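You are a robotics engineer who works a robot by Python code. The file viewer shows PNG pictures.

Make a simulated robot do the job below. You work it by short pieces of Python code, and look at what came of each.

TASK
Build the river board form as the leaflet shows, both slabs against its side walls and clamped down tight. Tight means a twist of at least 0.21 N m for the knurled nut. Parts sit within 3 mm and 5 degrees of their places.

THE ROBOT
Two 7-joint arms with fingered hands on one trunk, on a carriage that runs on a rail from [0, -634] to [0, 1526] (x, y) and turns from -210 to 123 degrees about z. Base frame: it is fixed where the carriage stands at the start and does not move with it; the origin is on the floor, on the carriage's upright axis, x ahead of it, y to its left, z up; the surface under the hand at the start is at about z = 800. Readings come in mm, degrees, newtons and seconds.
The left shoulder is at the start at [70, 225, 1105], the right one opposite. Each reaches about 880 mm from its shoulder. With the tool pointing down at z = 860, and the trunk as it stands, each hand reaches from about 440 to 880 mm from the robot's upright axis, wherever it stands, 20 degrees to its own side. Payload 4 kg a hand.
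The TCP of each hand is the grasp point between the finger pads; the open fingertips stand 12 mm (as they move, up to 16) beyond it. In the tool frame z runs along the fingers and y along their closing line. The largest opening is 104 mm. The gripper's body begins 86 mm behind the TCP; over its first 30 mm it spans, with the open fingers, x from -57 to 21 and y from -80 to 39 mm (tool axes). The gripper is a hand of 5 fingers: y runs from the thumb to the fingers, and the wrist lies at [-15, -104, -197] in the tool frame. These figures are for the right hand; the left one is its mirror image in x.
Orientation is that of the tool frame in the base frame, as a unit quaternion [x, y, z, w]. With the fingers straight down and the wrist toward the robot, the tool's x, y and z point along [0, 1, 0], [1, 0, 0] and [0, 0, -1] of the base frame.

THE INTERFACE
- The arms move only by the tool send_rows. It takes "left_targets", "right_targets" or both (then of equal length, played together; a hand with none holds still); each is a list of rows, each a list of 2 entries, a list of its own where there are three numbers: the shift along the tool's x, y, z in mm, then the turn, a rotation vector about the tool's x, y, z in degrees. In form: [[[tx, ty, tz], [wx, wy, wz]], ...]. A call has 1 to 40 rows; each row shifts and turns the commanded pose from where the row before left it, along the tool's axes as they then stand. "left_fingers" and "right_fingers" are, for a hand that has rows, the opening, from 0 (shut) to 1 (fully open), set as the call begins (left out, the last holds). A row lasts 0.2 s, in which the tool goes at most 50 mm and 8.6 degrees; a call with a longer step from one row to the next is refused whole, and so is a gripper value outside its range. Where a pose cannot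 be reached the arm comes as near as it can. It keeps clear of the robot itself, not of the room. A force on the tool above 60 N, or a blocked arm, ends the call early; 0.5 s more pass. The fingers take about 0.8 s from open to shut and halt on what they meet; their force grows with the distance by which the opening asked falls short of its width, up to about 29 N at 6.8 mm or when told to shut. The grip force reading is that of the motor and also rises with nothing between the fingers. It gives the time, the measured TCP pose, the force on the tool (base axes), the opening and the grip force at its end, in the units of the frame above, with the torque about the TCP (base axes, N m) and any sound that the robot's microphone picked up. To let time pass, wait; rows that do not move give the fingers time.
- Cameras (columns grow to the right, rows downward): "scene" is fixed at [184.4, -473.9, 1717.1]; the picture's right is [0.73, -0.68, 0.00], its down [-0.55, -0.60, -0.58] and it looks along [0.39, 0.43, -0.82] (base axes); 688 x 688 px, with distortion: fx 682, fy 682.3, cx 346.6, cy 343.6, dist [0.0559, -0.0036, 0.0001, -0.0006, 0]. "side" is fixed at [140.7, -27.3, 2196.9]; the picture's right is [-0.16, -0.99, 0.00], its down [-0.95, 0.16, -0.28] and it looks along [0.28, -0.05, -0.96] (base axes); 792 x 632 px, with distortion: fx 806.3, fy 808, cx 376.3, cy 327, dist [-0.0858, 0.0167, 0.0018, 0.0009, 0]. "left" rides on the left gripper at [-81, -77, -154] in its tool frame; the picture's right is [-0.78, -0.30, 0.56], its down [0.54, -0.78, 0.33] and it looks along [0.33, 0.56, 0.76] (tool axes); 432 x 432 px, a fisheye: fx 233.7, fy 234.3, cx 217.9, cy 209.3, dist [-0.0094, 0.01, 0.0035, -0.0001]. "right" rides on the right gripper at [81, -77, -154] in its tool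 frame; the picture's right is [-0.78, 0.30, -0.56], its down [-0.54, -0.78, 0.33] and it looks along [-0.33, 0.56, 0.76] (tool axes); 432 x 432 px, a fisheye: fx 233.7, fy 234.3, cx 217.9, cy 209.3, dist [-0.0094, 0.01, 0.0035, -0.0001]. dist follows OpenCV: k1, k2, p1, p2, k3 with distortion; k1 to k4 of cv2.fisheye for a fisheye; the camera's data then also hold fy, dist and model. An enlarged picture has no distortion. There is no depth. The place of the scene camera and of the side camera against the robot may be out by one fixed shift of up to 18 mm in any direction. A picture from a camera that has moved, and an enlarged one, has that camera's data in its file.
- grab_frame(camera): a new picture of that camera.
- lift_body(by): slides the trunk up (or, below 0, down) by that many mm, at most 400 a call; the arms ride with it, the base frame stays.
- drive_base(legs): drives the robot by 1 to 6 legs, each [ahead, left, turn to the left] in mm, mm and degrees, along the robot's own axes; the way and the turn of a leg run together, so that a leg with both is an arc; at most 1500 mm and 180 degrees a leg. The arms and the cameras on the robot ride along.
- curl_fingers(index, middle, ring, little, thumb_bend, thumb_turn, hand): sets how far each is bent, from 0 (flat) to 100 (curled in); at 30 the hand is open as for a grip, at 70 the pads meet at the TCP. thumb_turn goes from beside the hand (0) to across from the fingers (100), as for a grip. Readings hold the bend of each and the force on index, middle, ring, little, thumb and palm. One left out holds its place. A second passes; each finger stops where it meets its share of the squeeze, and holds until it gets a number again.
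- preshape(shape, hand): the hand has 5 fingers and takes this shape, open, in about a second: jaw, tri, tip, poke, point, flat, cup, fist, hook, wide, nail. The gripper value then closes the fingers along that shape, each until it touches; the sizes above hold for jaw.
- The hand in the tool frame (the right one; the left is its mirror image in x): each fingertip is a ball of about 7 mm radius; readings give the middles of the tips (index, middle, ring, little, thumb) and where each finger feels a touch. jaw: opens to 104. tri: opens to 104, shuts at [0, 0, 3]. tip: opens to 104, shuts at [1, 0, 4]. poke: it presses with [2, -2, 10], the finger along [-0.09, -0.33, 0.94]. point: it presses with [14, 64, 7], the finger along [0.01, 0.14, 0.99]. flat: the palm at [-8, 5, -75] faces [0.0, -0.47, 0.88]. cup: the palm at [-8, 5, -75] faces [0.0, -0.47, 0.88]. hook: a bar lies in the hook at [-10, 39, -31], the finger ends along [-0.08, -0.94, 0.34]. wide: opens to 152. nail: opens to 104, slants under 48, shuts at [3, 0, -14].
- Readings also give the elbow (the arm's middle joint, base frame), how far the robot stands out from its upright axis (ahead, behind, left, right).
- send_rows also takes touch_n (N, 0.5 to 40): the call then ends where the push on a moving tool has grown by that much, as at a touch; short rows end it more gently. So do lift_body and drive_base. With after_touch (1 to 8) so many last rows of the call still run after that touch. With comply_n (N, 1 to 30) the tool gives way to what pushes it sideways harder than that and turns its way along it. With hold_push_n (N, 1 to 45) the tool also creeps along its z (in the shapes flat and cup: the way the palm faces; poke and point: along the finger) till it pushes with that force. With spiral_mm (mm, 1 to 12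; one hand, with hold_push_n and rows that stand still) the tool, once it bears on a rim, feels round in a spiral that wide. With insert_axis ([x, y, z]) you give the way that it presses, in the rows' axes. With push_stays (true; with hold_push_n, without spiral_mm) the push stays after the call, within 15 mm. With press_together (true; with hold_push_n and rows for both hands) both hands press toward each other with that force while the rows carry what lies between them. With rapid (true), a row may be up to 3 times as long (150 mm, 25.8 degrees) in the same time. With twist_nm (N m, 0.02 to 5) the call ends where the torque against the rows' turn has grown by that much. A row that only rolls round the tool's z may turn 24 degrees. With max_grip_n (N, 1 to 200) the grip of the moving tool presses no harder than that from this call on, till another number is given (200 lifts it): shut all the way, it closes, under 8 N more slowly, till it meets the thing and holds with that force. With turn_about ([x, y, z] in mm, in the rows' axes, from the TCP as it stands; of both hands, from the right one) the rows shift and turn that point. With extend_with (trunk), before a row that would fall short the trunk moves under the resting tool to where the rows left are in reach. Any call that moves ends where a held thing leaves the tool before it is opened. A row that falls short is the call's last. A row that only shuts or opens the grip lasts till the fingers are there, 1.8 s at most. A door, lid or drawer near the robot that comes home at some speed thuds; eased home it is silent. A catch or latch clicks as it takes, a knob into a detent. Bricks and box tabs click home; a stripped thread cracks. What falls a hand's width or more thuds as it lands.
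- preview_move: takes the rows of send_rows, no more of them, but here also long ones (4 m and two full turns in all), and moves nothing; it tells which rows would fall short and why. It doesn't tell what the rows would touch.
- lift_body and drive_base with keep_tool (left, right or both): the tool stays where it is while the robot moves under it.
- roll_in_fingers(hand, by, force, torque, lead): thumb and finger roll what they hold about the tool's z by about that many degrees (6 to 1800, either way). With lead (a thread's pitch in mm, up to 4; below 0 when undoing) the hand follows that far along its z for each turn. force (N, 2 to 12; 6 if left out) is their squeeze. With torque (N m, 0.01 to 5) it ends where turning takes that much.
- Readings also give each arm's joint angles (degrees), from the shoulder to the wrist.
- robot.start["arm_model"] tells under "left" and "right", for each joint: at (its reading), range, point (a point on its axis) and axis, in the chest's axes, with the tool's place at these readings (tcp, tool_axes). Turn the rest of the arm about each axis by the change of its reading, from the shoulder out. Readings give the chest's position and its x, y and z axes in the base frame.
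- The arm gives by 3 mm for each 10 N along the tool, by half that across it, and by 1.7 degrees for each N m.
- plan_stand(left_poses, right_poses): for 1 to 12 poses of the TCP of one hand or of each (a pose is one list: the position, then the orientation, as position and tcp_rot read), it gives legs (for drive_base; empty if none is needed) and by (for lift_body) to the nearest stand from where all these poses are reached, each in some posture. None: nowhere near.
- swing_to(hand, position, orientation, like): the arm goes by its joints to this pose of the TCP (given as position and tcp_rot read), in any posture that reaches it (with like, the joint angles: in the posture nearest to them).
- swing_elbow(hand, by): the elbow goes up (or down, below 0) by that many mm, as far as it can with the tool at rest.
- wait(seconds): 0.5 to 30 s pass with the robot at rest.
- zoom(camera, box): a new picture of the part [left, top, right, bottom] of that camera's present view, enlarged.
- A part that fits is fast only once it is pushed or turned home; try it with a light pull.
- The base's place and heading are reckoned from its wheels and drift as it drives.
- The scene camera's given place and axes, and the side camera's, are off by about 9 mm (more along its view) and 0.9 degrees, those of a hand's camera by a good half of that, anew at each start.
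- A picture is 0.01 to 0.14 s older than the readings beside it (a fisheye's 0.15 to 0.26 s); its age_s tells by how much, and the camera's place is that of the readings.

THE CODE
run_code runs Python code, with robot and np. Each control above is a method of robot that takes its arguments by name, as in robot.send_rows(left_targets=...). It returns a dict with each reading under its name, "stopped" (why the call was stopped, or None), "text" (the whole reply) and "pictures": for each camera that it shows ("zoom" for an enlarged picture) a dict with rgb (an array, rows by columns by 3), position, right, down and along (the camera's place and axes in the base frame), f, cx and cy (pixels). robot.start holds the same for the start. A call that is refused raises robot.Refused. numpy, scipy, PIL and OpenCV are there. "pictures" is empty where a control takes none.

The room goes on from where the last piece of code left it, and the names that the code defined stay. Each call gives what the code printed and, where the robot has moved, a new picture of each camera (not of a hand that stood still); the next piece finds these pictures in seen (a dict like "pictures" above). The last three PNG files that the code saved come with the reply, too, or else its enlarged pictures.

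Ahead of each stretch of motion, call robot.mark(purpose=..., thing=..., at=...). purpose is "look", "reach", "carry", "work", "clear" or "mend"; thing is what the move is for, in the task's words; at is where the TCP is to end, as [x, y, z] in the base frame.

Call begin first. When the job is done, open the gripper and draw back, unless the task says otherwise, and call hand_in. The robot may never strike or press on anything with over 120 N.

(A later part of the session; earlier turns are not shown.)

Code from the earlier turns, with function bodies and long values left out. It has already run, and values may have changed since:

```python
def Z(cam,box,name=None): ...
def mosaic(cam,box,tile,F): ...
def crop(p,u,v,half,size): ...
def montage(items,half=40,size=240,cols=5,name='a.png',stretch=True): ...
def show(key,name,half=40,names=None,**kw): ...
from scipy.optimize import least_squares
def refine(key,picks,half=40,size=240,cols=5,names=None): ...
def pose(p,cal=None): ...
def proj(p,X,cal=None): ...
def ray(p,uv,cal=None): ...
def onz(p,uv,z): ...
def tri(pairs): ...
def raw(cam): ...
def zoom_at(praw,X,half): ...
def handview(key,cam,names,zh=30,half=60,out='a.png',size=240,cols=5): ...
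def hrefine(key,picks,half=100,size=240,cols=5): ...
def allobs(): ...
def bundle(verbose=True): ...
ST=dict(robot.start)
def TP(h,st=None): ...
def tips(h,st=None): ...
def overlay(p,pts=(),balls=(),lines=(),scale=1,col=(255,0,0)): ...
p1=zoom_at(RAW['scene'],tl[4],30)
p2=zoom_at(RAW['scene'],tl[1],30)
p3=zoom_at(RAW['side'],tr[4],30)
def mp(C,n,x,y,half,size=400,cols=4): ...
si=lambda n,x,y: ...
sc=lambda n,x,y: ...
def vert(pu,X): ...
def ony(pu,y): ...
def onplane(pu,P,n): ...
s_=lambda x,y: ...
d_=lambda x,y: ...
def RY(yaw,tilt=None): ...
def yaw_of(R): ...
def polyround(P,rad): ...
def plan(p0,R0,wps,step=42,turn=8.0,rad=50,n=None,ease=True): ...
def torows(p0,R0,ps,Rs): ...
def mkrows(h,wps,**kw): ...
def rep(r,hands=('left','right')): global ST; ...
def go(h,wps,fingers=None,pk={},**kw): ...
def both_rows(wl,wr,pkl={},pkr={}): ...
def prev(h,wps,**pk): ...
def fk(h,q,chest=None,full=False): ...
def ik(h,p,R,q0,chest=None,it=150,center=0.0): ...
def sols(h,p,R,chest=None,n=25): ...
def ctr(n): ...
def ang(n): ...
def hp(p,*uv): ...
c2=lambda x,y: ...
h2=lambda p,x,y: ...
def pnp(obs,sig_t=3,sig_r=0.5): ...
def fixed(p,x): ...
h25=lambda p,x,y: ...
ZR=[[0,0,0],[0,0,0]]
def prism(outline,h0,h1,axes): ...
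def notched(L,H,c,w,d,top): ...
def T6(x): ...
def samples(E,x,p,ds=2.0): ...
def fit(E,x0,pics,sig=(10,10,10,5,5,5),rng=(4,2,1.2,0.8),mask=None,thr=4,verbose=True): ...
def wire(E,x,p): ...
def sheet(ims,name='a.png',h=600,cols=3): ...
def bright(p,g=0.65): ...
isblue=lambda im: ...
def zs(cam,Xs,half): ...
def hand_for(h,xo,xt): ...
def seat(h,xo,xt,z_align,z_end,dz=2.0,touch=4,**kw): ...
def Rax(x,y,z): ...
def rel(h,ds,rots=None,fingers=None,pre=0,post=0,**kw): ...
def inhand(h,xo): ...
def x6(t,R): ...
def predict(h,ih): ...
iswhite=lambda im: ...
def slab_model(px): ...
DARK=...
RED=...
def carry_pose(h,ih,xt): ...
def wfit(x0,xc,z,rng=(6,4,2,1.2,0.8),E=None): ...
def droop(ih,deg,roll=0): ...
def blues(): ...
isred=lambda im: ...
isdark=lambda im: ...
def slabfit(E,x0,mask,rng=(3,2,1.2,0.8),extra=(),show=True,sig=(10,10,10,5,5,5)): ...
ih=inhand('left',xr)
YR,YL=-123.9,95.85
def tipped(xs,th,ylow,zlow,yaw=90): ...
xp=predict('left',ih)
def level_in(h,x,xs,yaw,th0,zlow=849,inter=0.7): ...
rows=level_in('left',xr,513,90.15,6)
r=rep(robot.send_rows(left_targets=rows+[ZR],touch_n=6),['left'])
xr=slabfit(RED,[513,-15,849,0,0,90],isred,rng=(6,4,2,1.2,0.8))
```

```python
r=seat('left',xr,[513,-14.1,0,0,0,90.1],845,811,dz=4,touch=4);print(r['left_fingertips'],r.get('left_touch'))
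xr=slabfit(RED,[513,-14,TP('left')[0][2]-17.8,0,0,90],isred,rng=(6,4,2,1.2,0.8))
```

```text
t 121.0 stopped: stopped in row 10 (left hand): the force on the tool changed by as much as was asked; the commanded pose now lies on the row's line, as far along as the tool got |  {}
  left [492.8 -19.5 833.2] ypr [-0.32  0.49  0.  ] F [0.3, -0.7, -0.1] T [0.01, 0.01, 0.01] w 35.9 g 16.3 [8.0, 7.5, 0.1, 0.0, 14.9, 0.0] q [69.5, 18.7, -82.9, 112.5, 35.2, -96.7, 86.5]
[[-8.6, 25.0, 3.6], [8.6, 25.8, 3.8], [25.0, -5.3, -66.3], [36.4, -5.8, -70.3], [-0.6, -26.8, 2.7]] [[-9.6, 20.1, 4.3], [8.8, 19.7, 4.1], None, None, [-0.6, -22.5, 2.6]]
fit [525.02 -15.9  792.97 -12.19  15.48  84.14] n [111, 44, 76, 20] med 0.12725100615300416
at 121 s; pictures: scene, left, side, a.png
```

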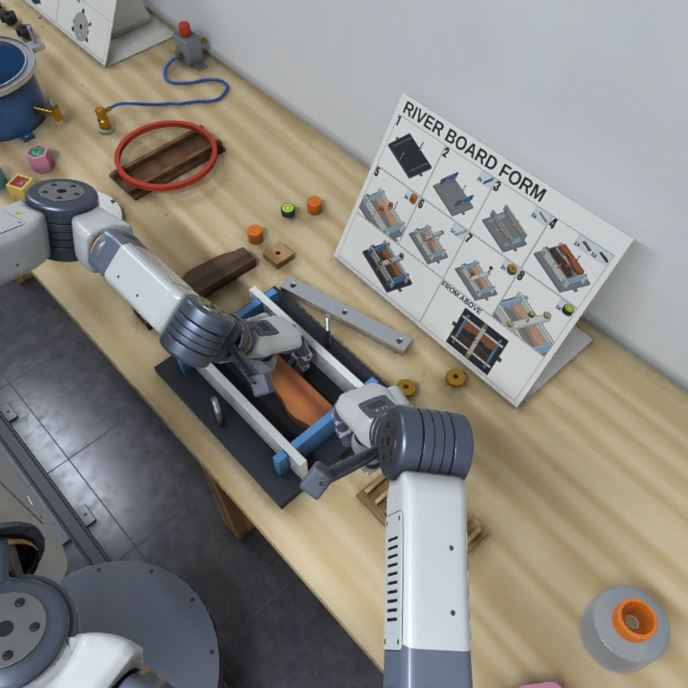

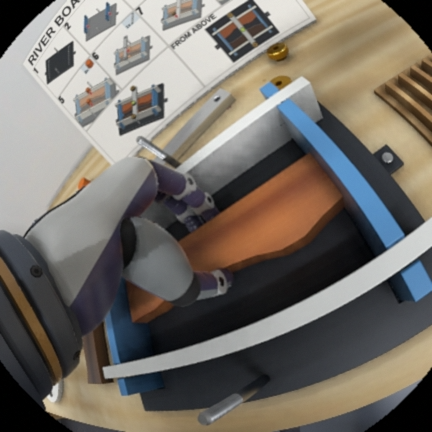

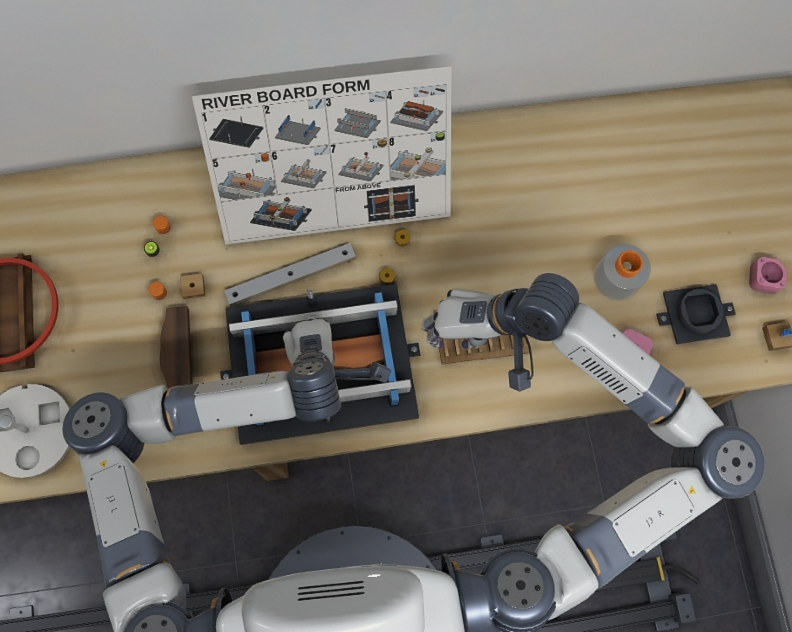

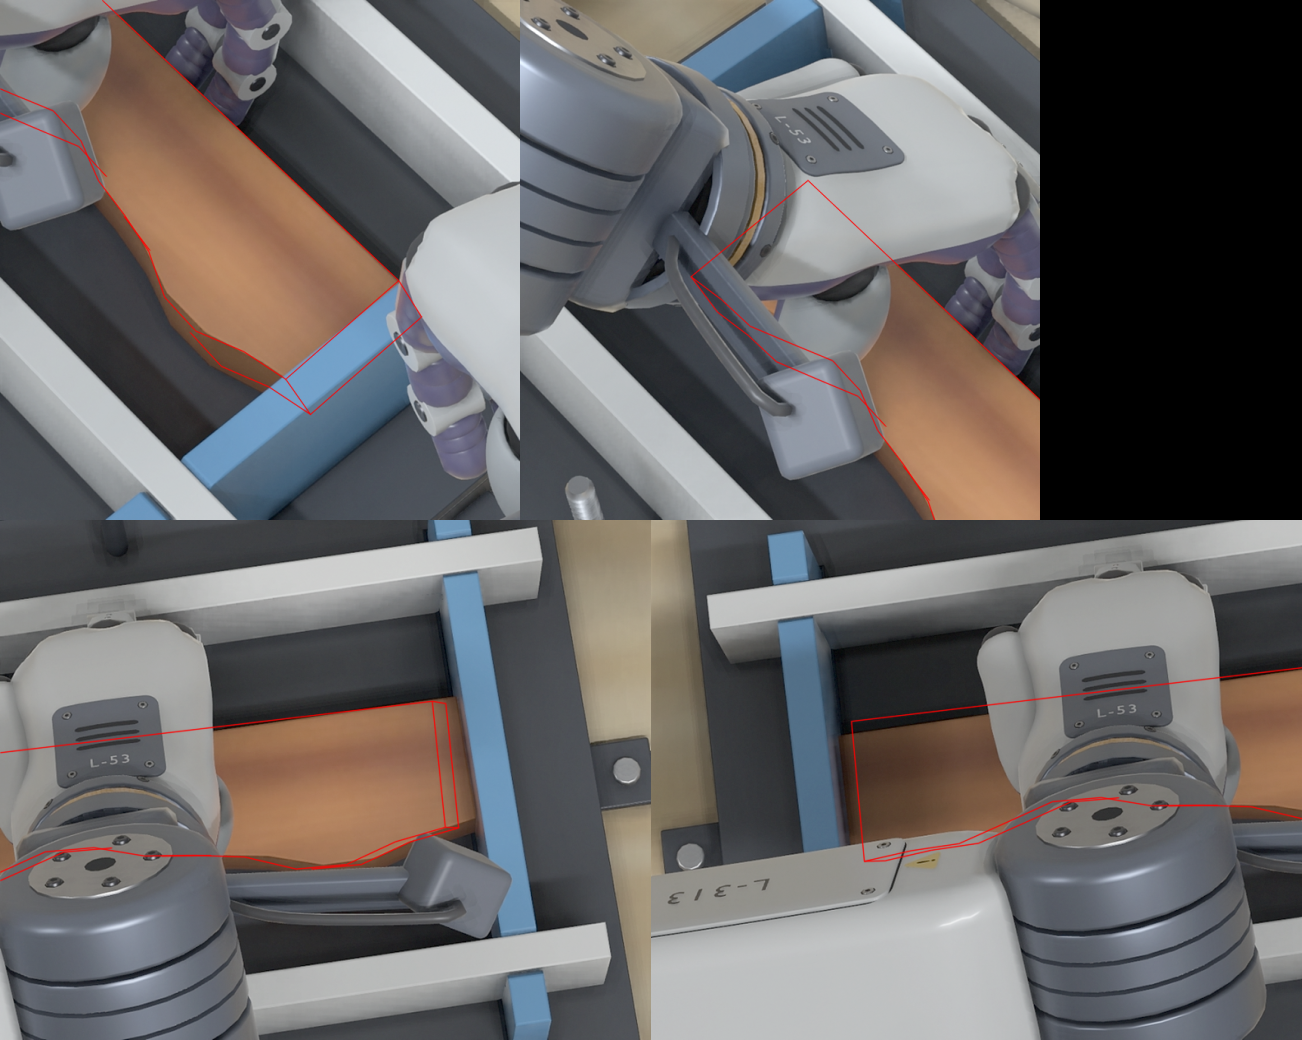

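```python
def noends(E): return [e for e in E if not(abs(abs(e[0][0])-109)<.1 and abs(e[0][0]-e[1][0])<.1)]
RED_IN,DARK_IN=noends(RED),noends(DARK)
FLAT=(10,3,0.3,0.1,0.1,5)
xr=slabfit(RED_IN,[512.8,-15,814.6,0,0,90],isred,rng=(2,1.2,0.8),sig=FLAT)
robot.mark(purpose='work',thing='red slab',at=[509,-19,844])
r=rel('left',[(0,0,7),(0,0,16),(0,0,19)],fingers=0.47,pre=1)
p0,R0=TP('left')
r=go('left',[((xr[0]-42.5,-19,851),RY(0)),((xr[0]-42.5,-19,846.5),None)],fingers=0.10,pk=dict(n=4,rad=5));print(r['left_fingertips'],tips('left'))
```

```text
fit [513.1  -14.33 814.87  -0.75   0.03  89.93] n [80, 42, 80, 27] med 0.026899473697320587
t 122.7 stopped: None |  {}
  left [492.8 -17.2 851.4] ypr [-0.32  0.49  0.  ] F [0.1, -0.8, -0.7] T [-0.05, -0.02, 0.03] w 48.6 g 0.1 [0.1, 0.0, 0.1, 0.1, 0.1, 0.0] q [70.8, 18.7, -81.1, 113.2, 37.2, -98.3, 85.8]
t 124.0 stopped: None |  {}
  left [469.8 -19.9 847.4] ypr [ 0.32  0.16 -0.32] F [-0.3, -0.1, 2.6] T [-0.02, -0.01, 0.0] w 10.8 g 0.1 [0.0, 1.5, 0.0, 0.0, 0.0, 0.0] q [69.4, 18.3, -81.9, 116.9, 35.5, -101.1, 89.0]
[[-8.8, 12.3, 3.4], [8.1, 11.1, 4.5], [25.1, -6.7, -55.2], [36.1, -8.1, -62.1], [0.2, -12.7, 2.7]] [[482.14 -28.65 844.01]
 [480.84 -11.76 842.82]
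 [463.11   5.47 902.48]
 [461.67  16.5  909.32]
 [457.09 -19.79 844.74]]
at 124 s; pictures: scene, left, side, a.png
```

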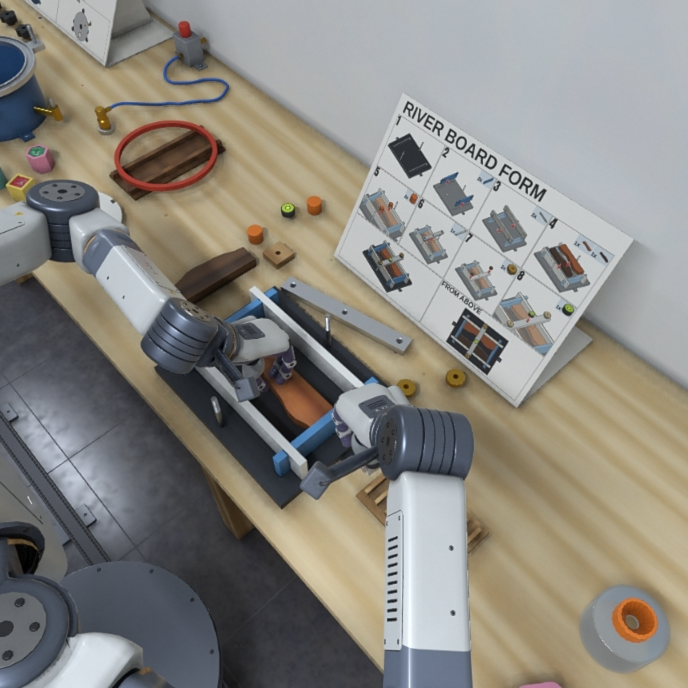

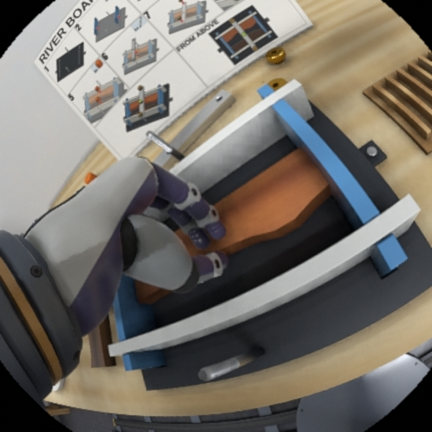

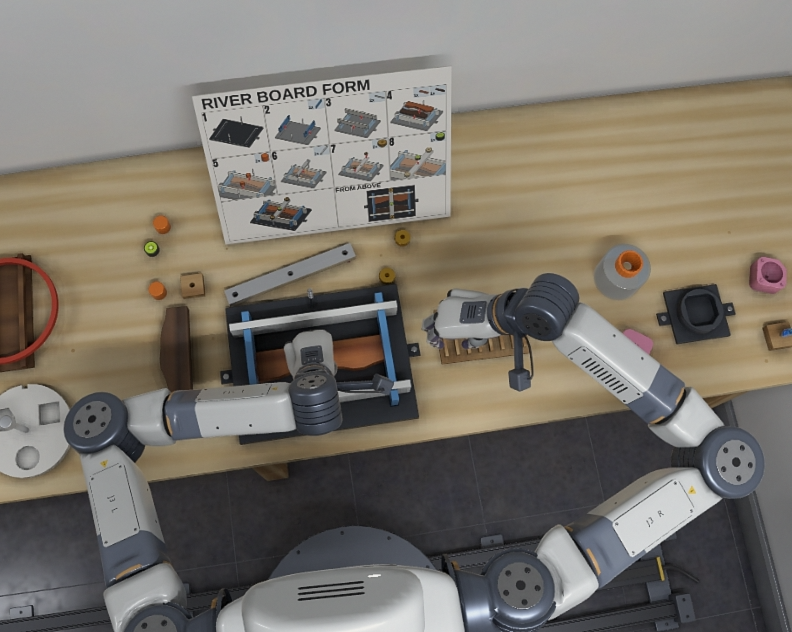

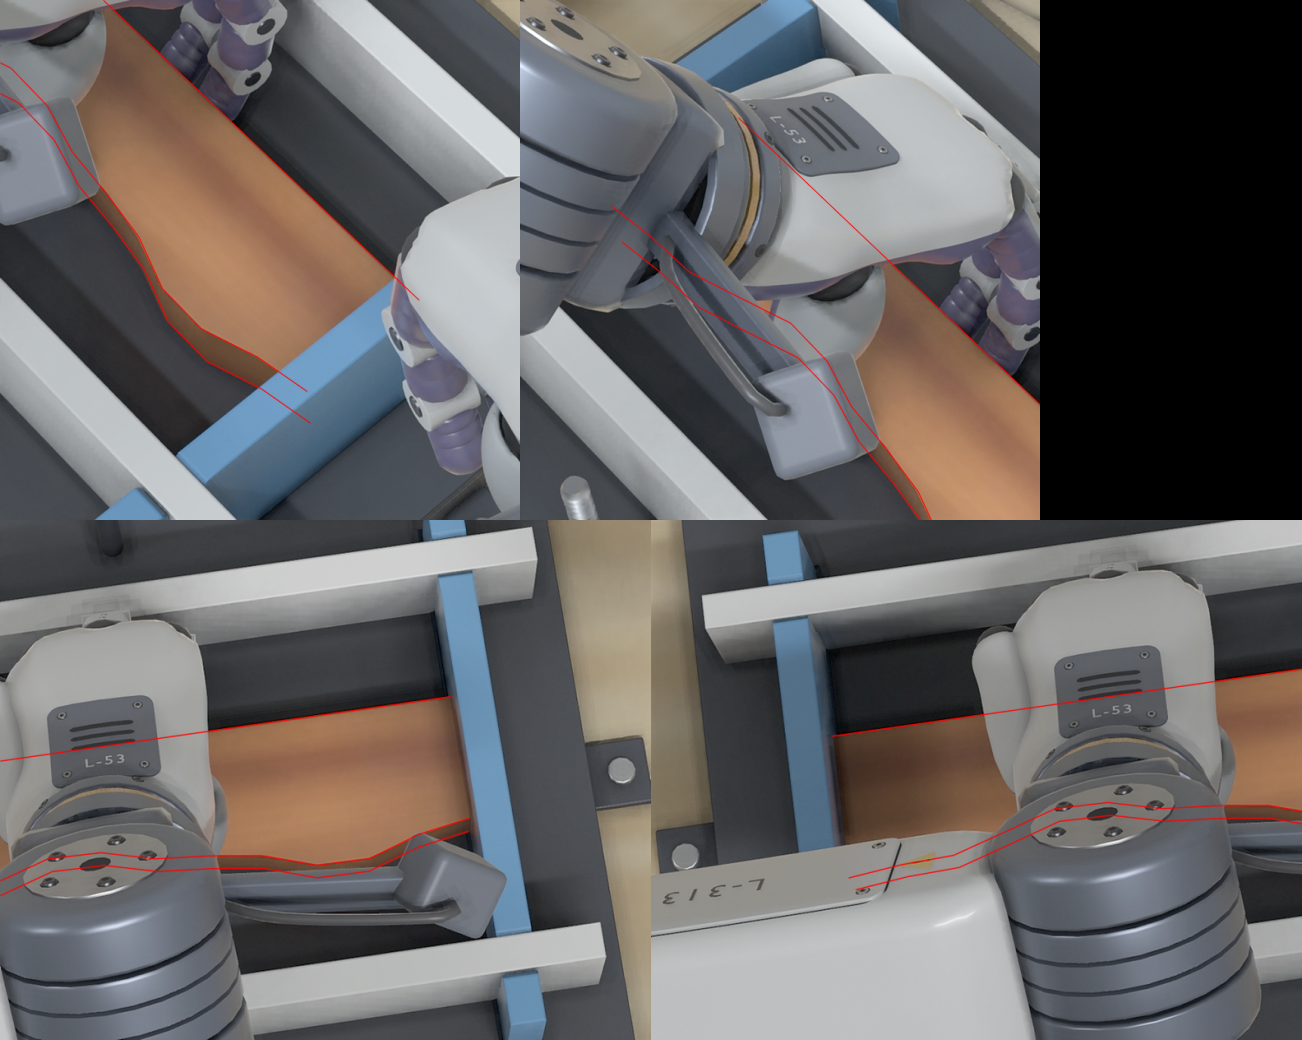

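```python
r=rep(robot.send_rows(left_targets=[ZR,ZR]+[[[0,d,0],[0,0,0]] for d in(3,5,6,6,6,6,4,2)],hold_push_n=5),['left']);print(r.get('left_touch'),tips('left')[:2])
xr=slabfit(RED_IN,[548,-14.3,814.8,0,0,90],isred,rng=(8,5,3,2,1.2,0.8),sig=FLAT)
```

```text
t 126.6 stopped: None |  {}
  left [507.7 -19.9 848.5] ypr [ 0.16 -0.   -0.49] F [-0.6, -0.4, 3.9] T [0.01, -0.05, 0.0] w 12.1 g 0.0 [1.7, 2.2, 0.1, 0.0, 0.0, 0.1] q [70.1, 18.3, -80.6, 110.4, 35.9, -96.5, 84.3]
[[-4.5, 14.9, 12.0], [12.9, 11.1, 11.8], None, None, None] [[521.02 -28.6  844.47]
 [520.48 -11.4  844.63]]
fit [537.08 -12.09 840.36 -21.72   0.    87.51] n [34, 14, 44, 22] med 0.25078630413922354
at 127 s; pictures: scene, left, side, a.png
```

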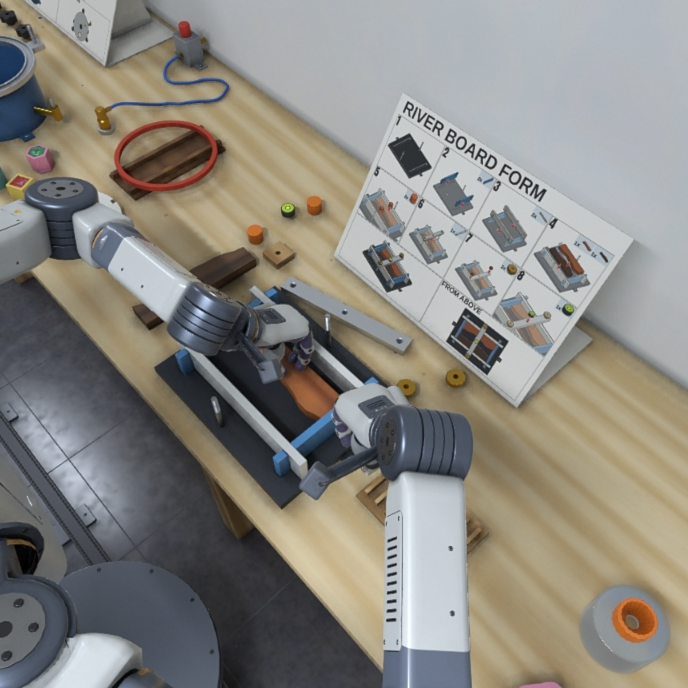

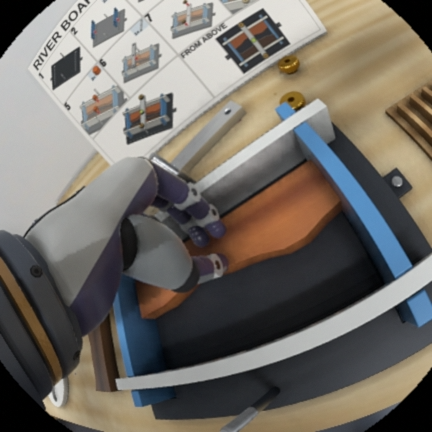

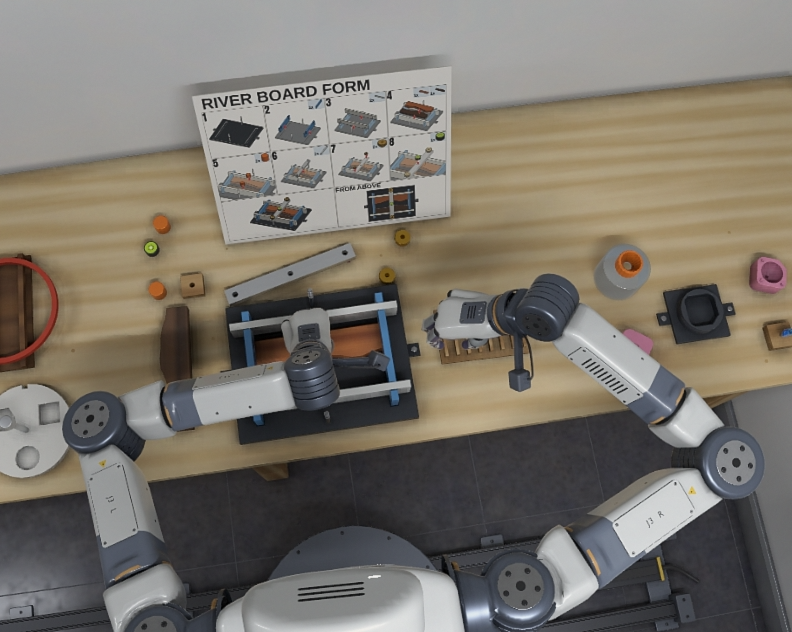

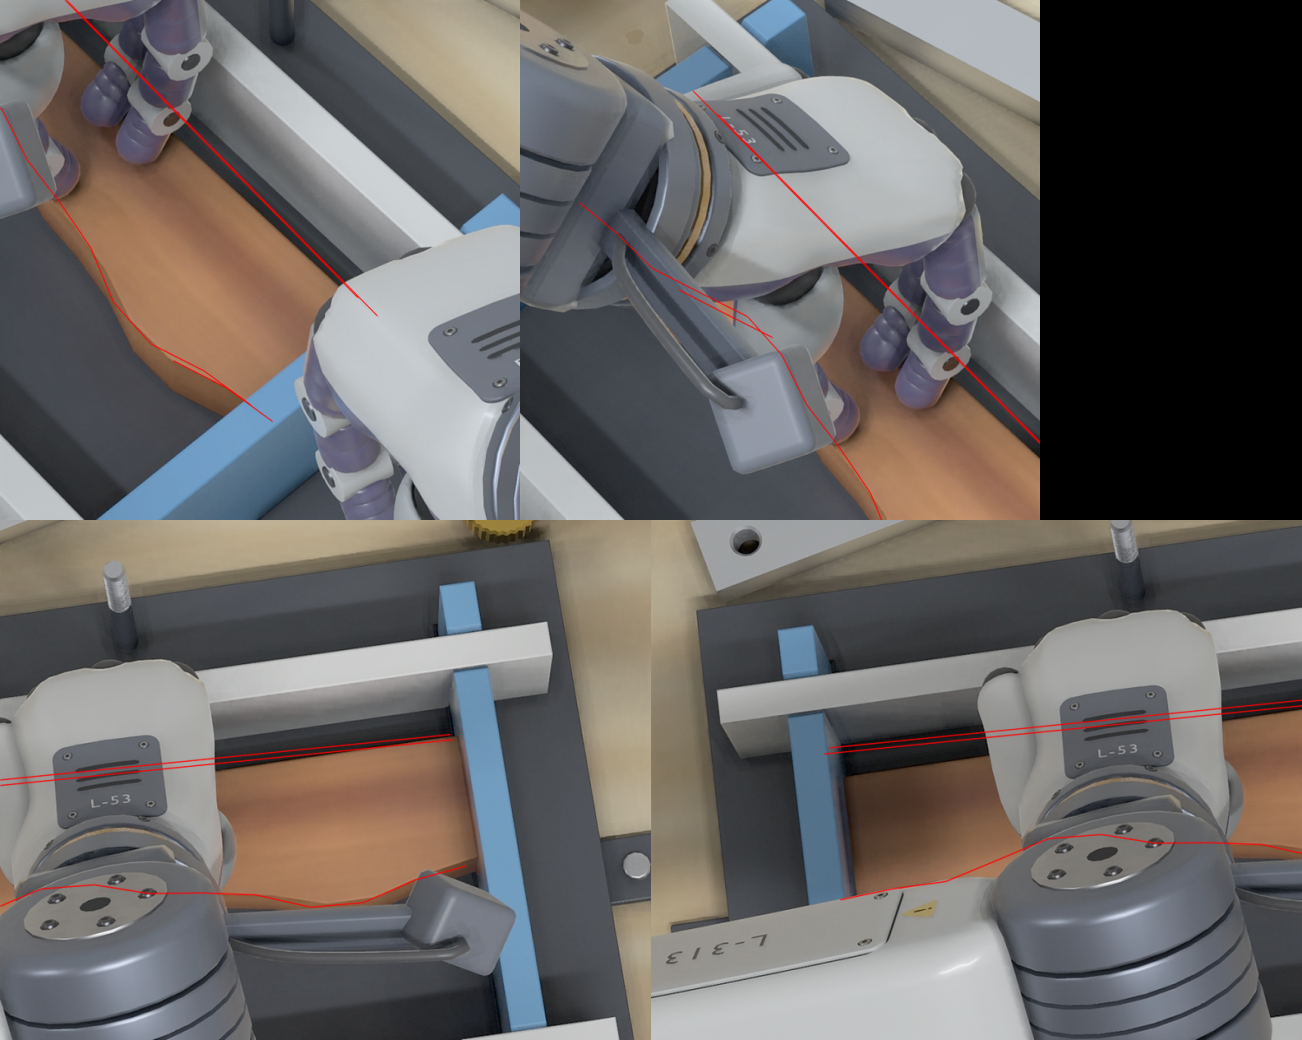

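```python
def fitflat(E,x0,pics,mask,rng=(8,5,3,2,1.2,0.8),free=(0,1,5),thr=4):
    global least_squares
    ls=least_squares;x0=np.array(x0,float);free=list(free)
    def ls2(res,x,**kw):
        def r2(z):
            y=x0.copy();y[free]=z;return res(y)
        s=ls(r2,np.array(x)[free],**kw);y=x0.copy();y[free]=s.x;s.x=y;return s
    least_squares=ls2
    try: return fit(E,x0,pics,mask=mask,rng=rng,thr=thr)
    finally: least_squares=ls
def slabflat(E,x0,mask,name='a.png',free=(0,5),**kw):
    t,R=T6(x0);P=[t+R.apply([s,22,10]) for s in(-62,62)]
    pics=zs('scene',P,52)+zs('side',P,52)
    x=fitflat(E,x0,pics,mask,free=free,**kw);sheet([overlay(bright(p),lines=wire(E,x,p)) for p in pics],cols=2,h=520,name=name);return x
xr=slabflat(RED_IN,[531,-14.3,814.6,0,0,90],isred,rng=(5,3,2,1.2,0.8))
```

```text
fit [532.74 -14.3  814.6    0.     0.    90.07] n [85, 43, 87, 24] med 0.1373277058717942
at 127 s; pictures: a.png
```

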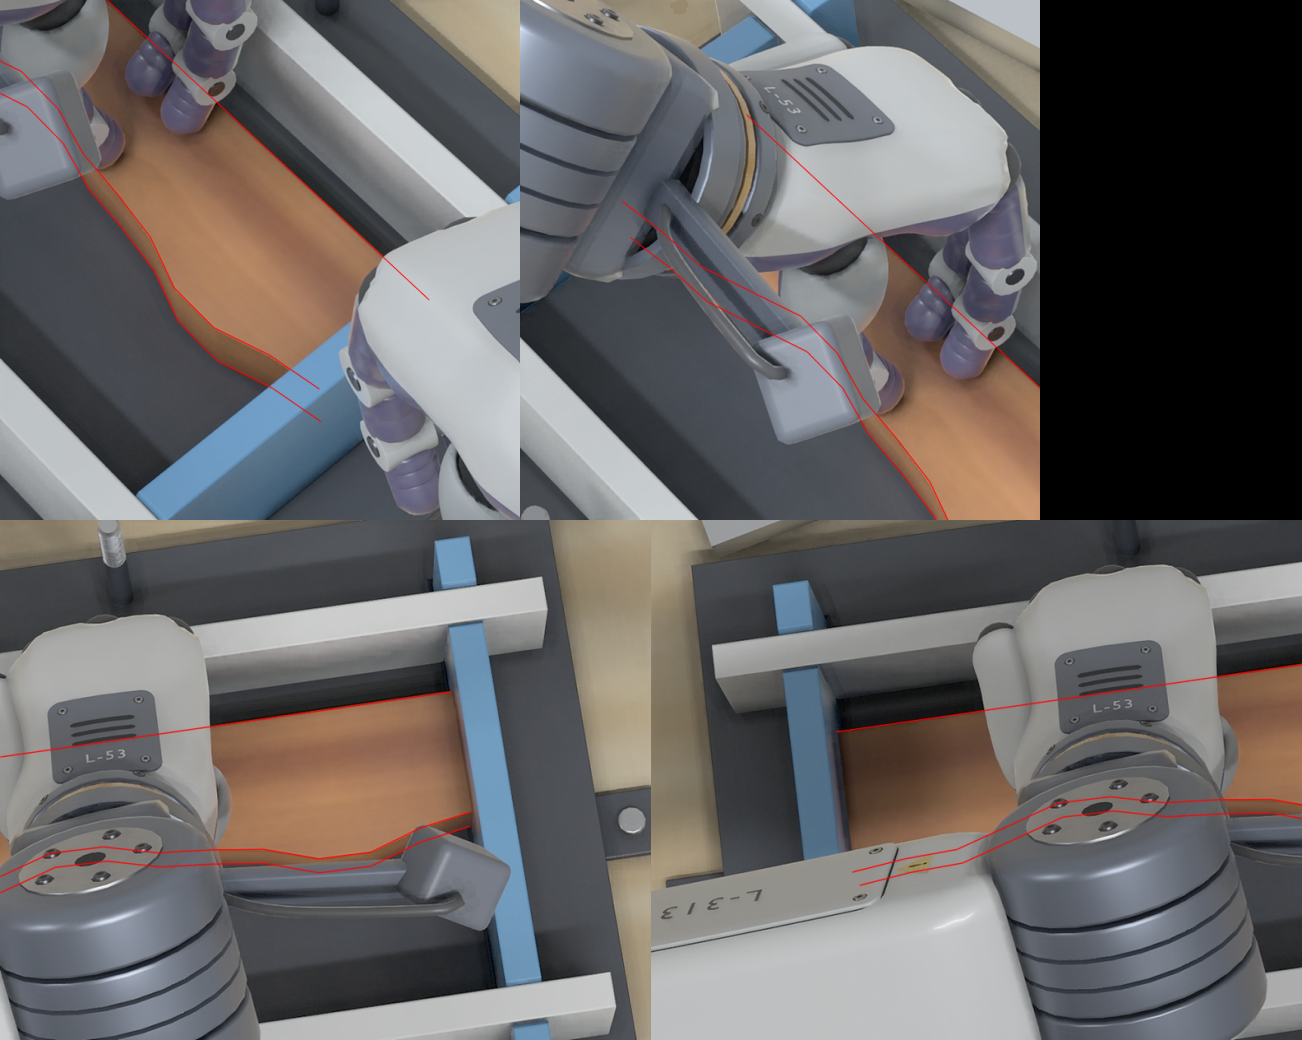

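```python
import inspect
print(TP('left'),TP('right'))
print([k for k in ST.keys()])
```

```text
(array([507.7, -19.9, 848.5]), Rotation.from_matrix(array([[-0.  ,  1.  ,  0.  ],
                            [ 1.  ,  0.  , -0.01],
                            [-0.01, -0.  , -1.  ]]))) (array([ 452.5, -229.1,  951. ]), Rotation.from_matrix(array([[-0.94,  0.34,  0.  ],
                            [ 0.34,  0.94,  0.01],
                            [-0.  ,  0.01, -1.  ]])))
['stopped', 'text', 'time_s', 'left_position', 'left_tcp_rot', 'left_force', 'left_wrist_torque', 'left_width', 'left_finger_force', 'left_shape', 'left_bend', 'left_finger forces', 'left_fingertips', 'left_joint angles', 'left_elbow', 'right_position', 'right_tcp_rot', 'right_force', 'right_wrist_torque', 'right_width', 'right_finger_force', 'right_shape', 'right_bend', 'right_finger forces', 'right_fingertips', 'right_joint angles', 'right_elbow', 'trunk travel left (down, up)', 'robot x, y, heading', 'stands out', 'chest position', 'chest axes', 'pictures', 'arm_model', "left joints allow a turn about the tool's z of", "right joints allow a turn about the tool's z of", 'left_mean force', 'right_mean force', 'right_touch', 'heard', 'stopped in row 11 (right hand)', 'stopped in row 7 (right hand)', 'left_touch', 'stopped in row 9 (right hand)', 'stopped in row 4 (right hand)', 'stopped in row 6 (right hand)', 'stopped in row 10 (left hand)']
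at 127 s; pictures: none, as the robot has not moved
```

```python
a=raw('scene');b=raw('side');c=raw('left')
sheet([bright(a),bright(b),bright(c)],name='a.png',h=640,cols=3)
p1=Z('side',[200,140,340,220]);p2=Z('side',[320,125,460,205]);p3=Z('side',[200,60,480,220])
sheet([p3['rgb']],name='b.png',h=800,cols=1)
sheet([p1['rgb'],p2['rgb']],name='c.png',h=560,cols=1)
print(tips('left'))
```

```text
Traceback (most recent call last):
  File "code92", line 2, in <module>
    sheet([bright(a),bright(b),bright(c)],name='a.png',h=640,cols=3)
    ~~~~~^^^^^^^^^^^^^^^^^^^^^^^^^^^^^^^^^^^^^^^^^^^^^^^^^^^^^^^^^^^
  File "code39", line 59, in sheet
    ims=[cv2.resize(i,(int(i.shape[1]*h/i.shape[0]),h),interpolation=cv2.INTER_AREA if i.shape[0]>h else cv2.INTER_CUBIC) for i in ims]
                           ^^^^^^^
AttributeError: 'dict' object has no attribute 'shape'
at 127 s; pictures: none, as the robot has not moved
```

```python
sheet([bright(a)['rgb'],bright(b)['rgb'],bright(c)['rgb']],name='a.png',h=640,cols=3)
p1=Z('side',[200,140,340,220]);p2=Z('side',[320,125,460,205]);p3=Z('side',[200,60,480,220])
sheet([p3['rgb']],name='b.png',h=800,cols=1)
sheet([p1['rgb'],p2['rgb']],name='c.png',h=560,cols=1)
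print(tips('left'))
```

```text
[[521.02 -28.6  844.47]
 [520.48 -11.4  844.63]
 [500.93   5.65 903.49]
 [498.6   16.8  910.39]
 [495.   -19.76 845.8 ]]
at 127 s; pictures: b.png, c.png
```

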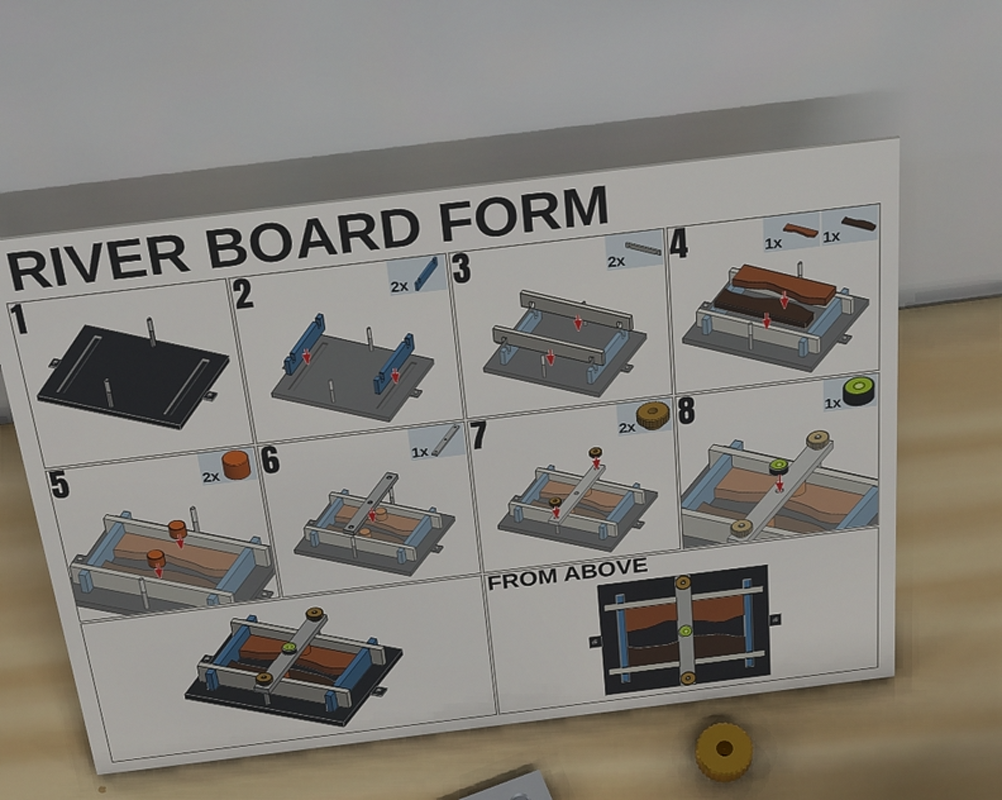

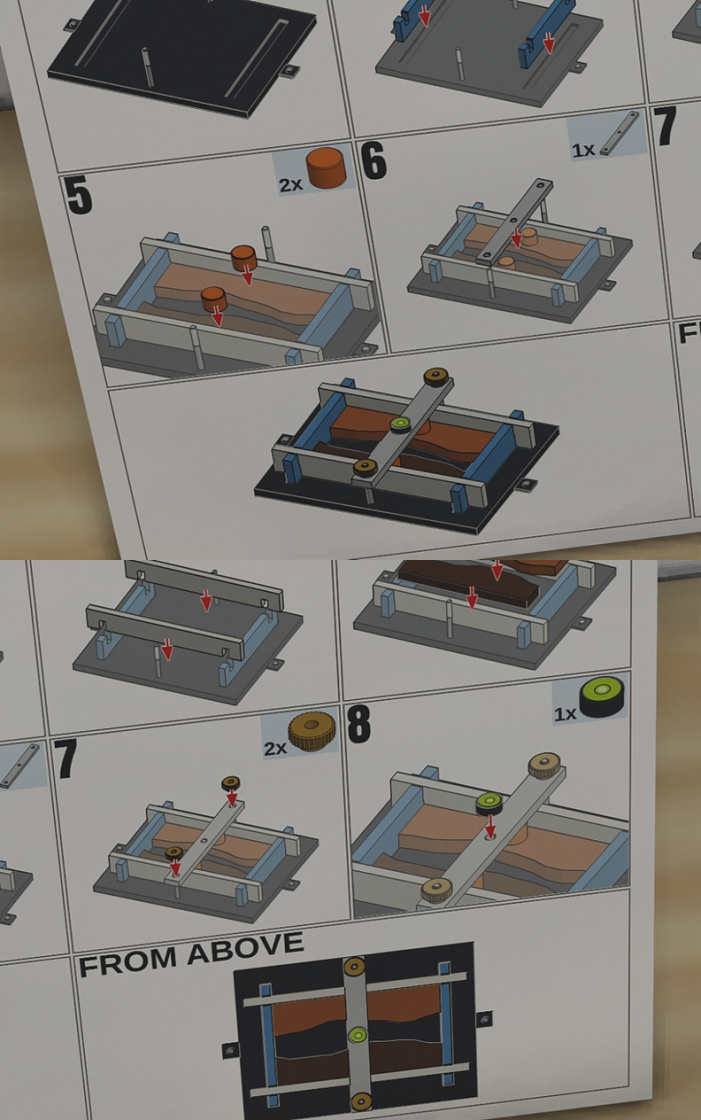

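View a.png

```text
The path a.png is not an absolute path, it should start with `/`. Maybe you meant /a.png?
```

```python
import os;print(os.getcwd())
sheet([bright(a)['rgb'],bright(b)['rgb'],bright(c)['rgb']],name='d.png',h=640,cols=3)
```

```text
/workdir/runs/start0
at 127 s; pictures: none, as the robot has not moved
```

View /workdir/runs/start0/d.png

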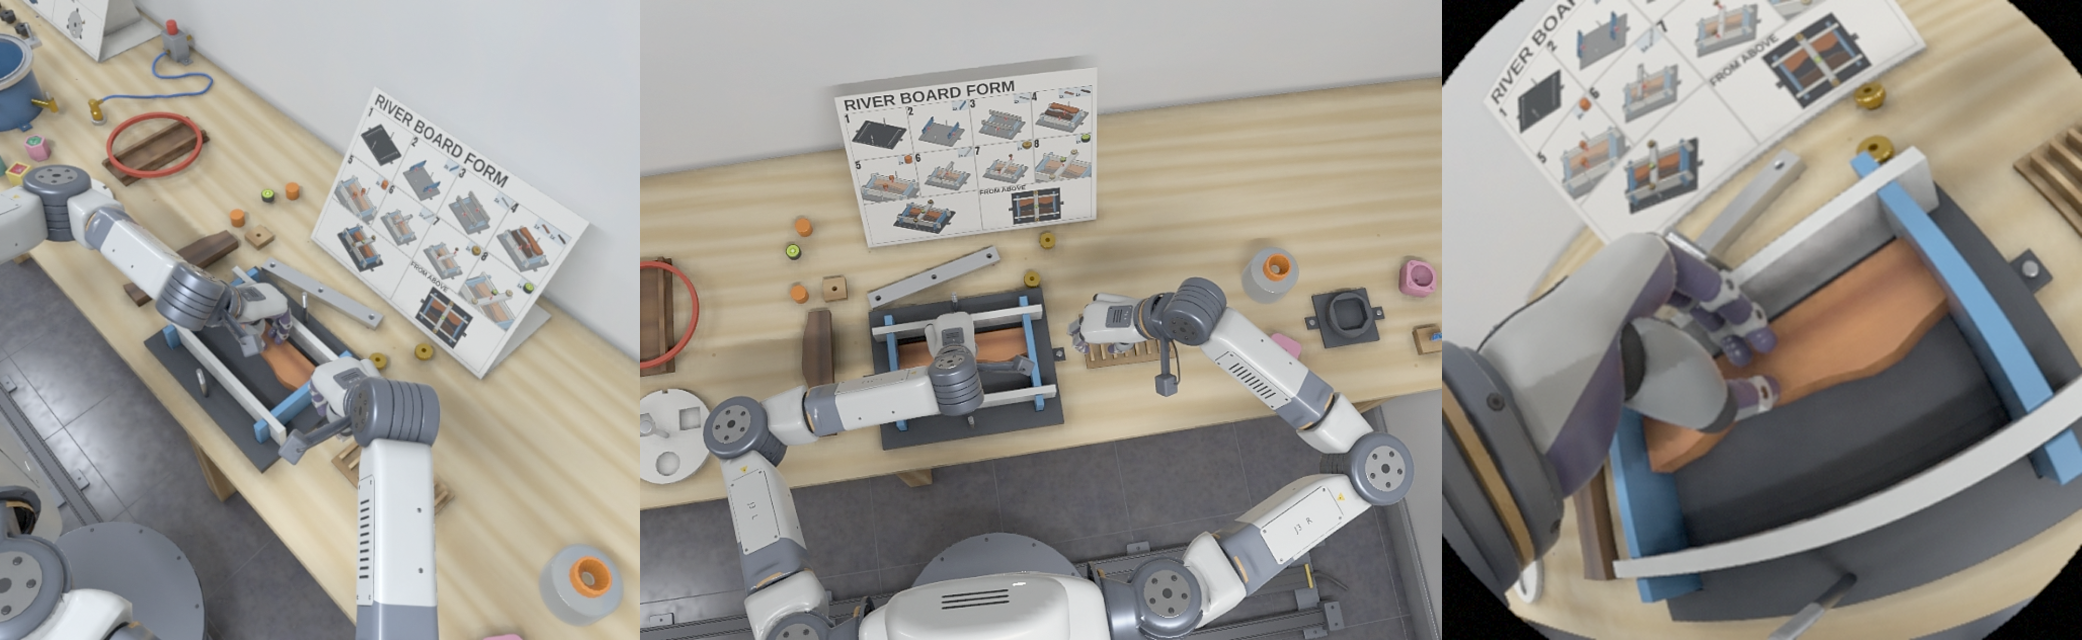

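```python
robot.mark(purpose='reach',thing='red slab',at=[460.5,-17,831])
p,R=TP('left')
R0=RY(0)
r=go('left',[(p+[0,0,6],R0),([460.5,-17,854.5],R0),([460.5,-17,831],R0)],fingers=0.0,pk=dict(rad=8,step=20),touch_n=8)
print(tips('left'))
```

```text
t 129.9 stopped: None |  {}
  left [460.7 -16.7 827. ] ypr [0.24 0.08 0.24] F [-0.2, -0.8, -0.7] T [-0.01, -0.04, 0.02] w 0.0 g 16.0 [0.1, 0.0, 0.0, 0.0, 0.0, 0.1] q [66.6, 18.5, -83.1, 117.7, 32.3, -101.6, 89.3]
[[462.63 -25.87 822.96]
 [461.76  -7.68 823.64]
 [456.88   8.61 892.71]
 [455.24  19.98 898.06]
 [457.6  -16.6  825.  ]]
at 130 s; pictures: scene, left, side
```

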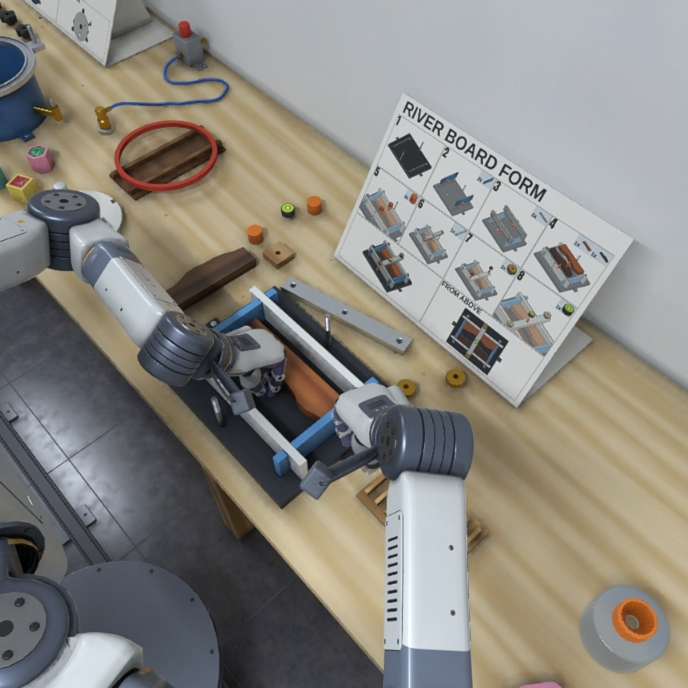

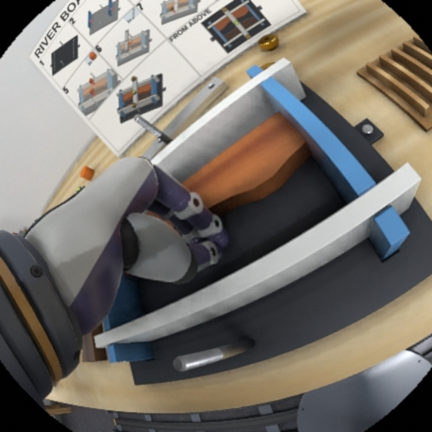

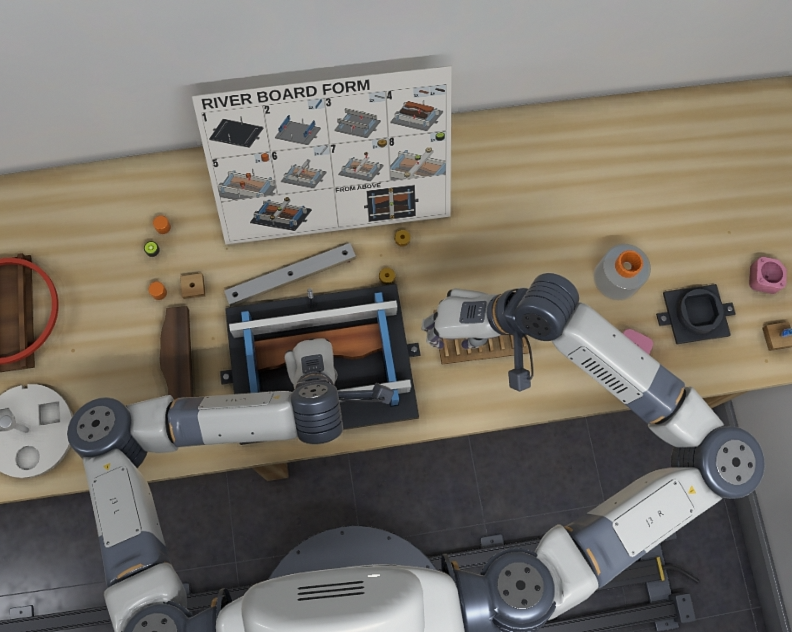

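```python
robot.mark(purpose='work',thing='red slab against the far side wall',at=[488,-17,829.5])
ds=[[4,0,2.5]]+[[4+3*i,0,2.5] for i in range(1,6)]+[[19+1.5*i,0,2.5] for i in range(1,10)]
r=rel('left',ds,touch_n=4)
xr0=np.array([548,-14.3,814.6,0,0,90.0])
xr=slabflat(RED_IN,xr0,isred,rng=(6,3,1.5,0.8));print(xr)
```

```text
t 132.8 stopped: stopped in row 12 (left hand): the force on the tool changed by as much as was asked; the commanded pose now lies on the row's line, as far along as the tool got |  {}
  left [487.4 -17.1 830. ] ypr [ 0.24 -0.08  0.24] F [-1.9, 0.2, 1.0] T [0.0, -0.05, 0.03] w 0.0 g 15.7 [0.1, 1.7, 0.0, 0.1, 0.1, 0.0] q [68.2, 18.7, -82.5, 113.6, 33.6, -98.3, 86.8]
fit [550.78 -14.3  814.6    0.     0.    89.91] n [70, 21, 79, 31] med 0.11394733851489812
[550.78 -14.3  814.6    0.     0.    89.91]
at 133 s; pictures: scene, left, side, a.png
```

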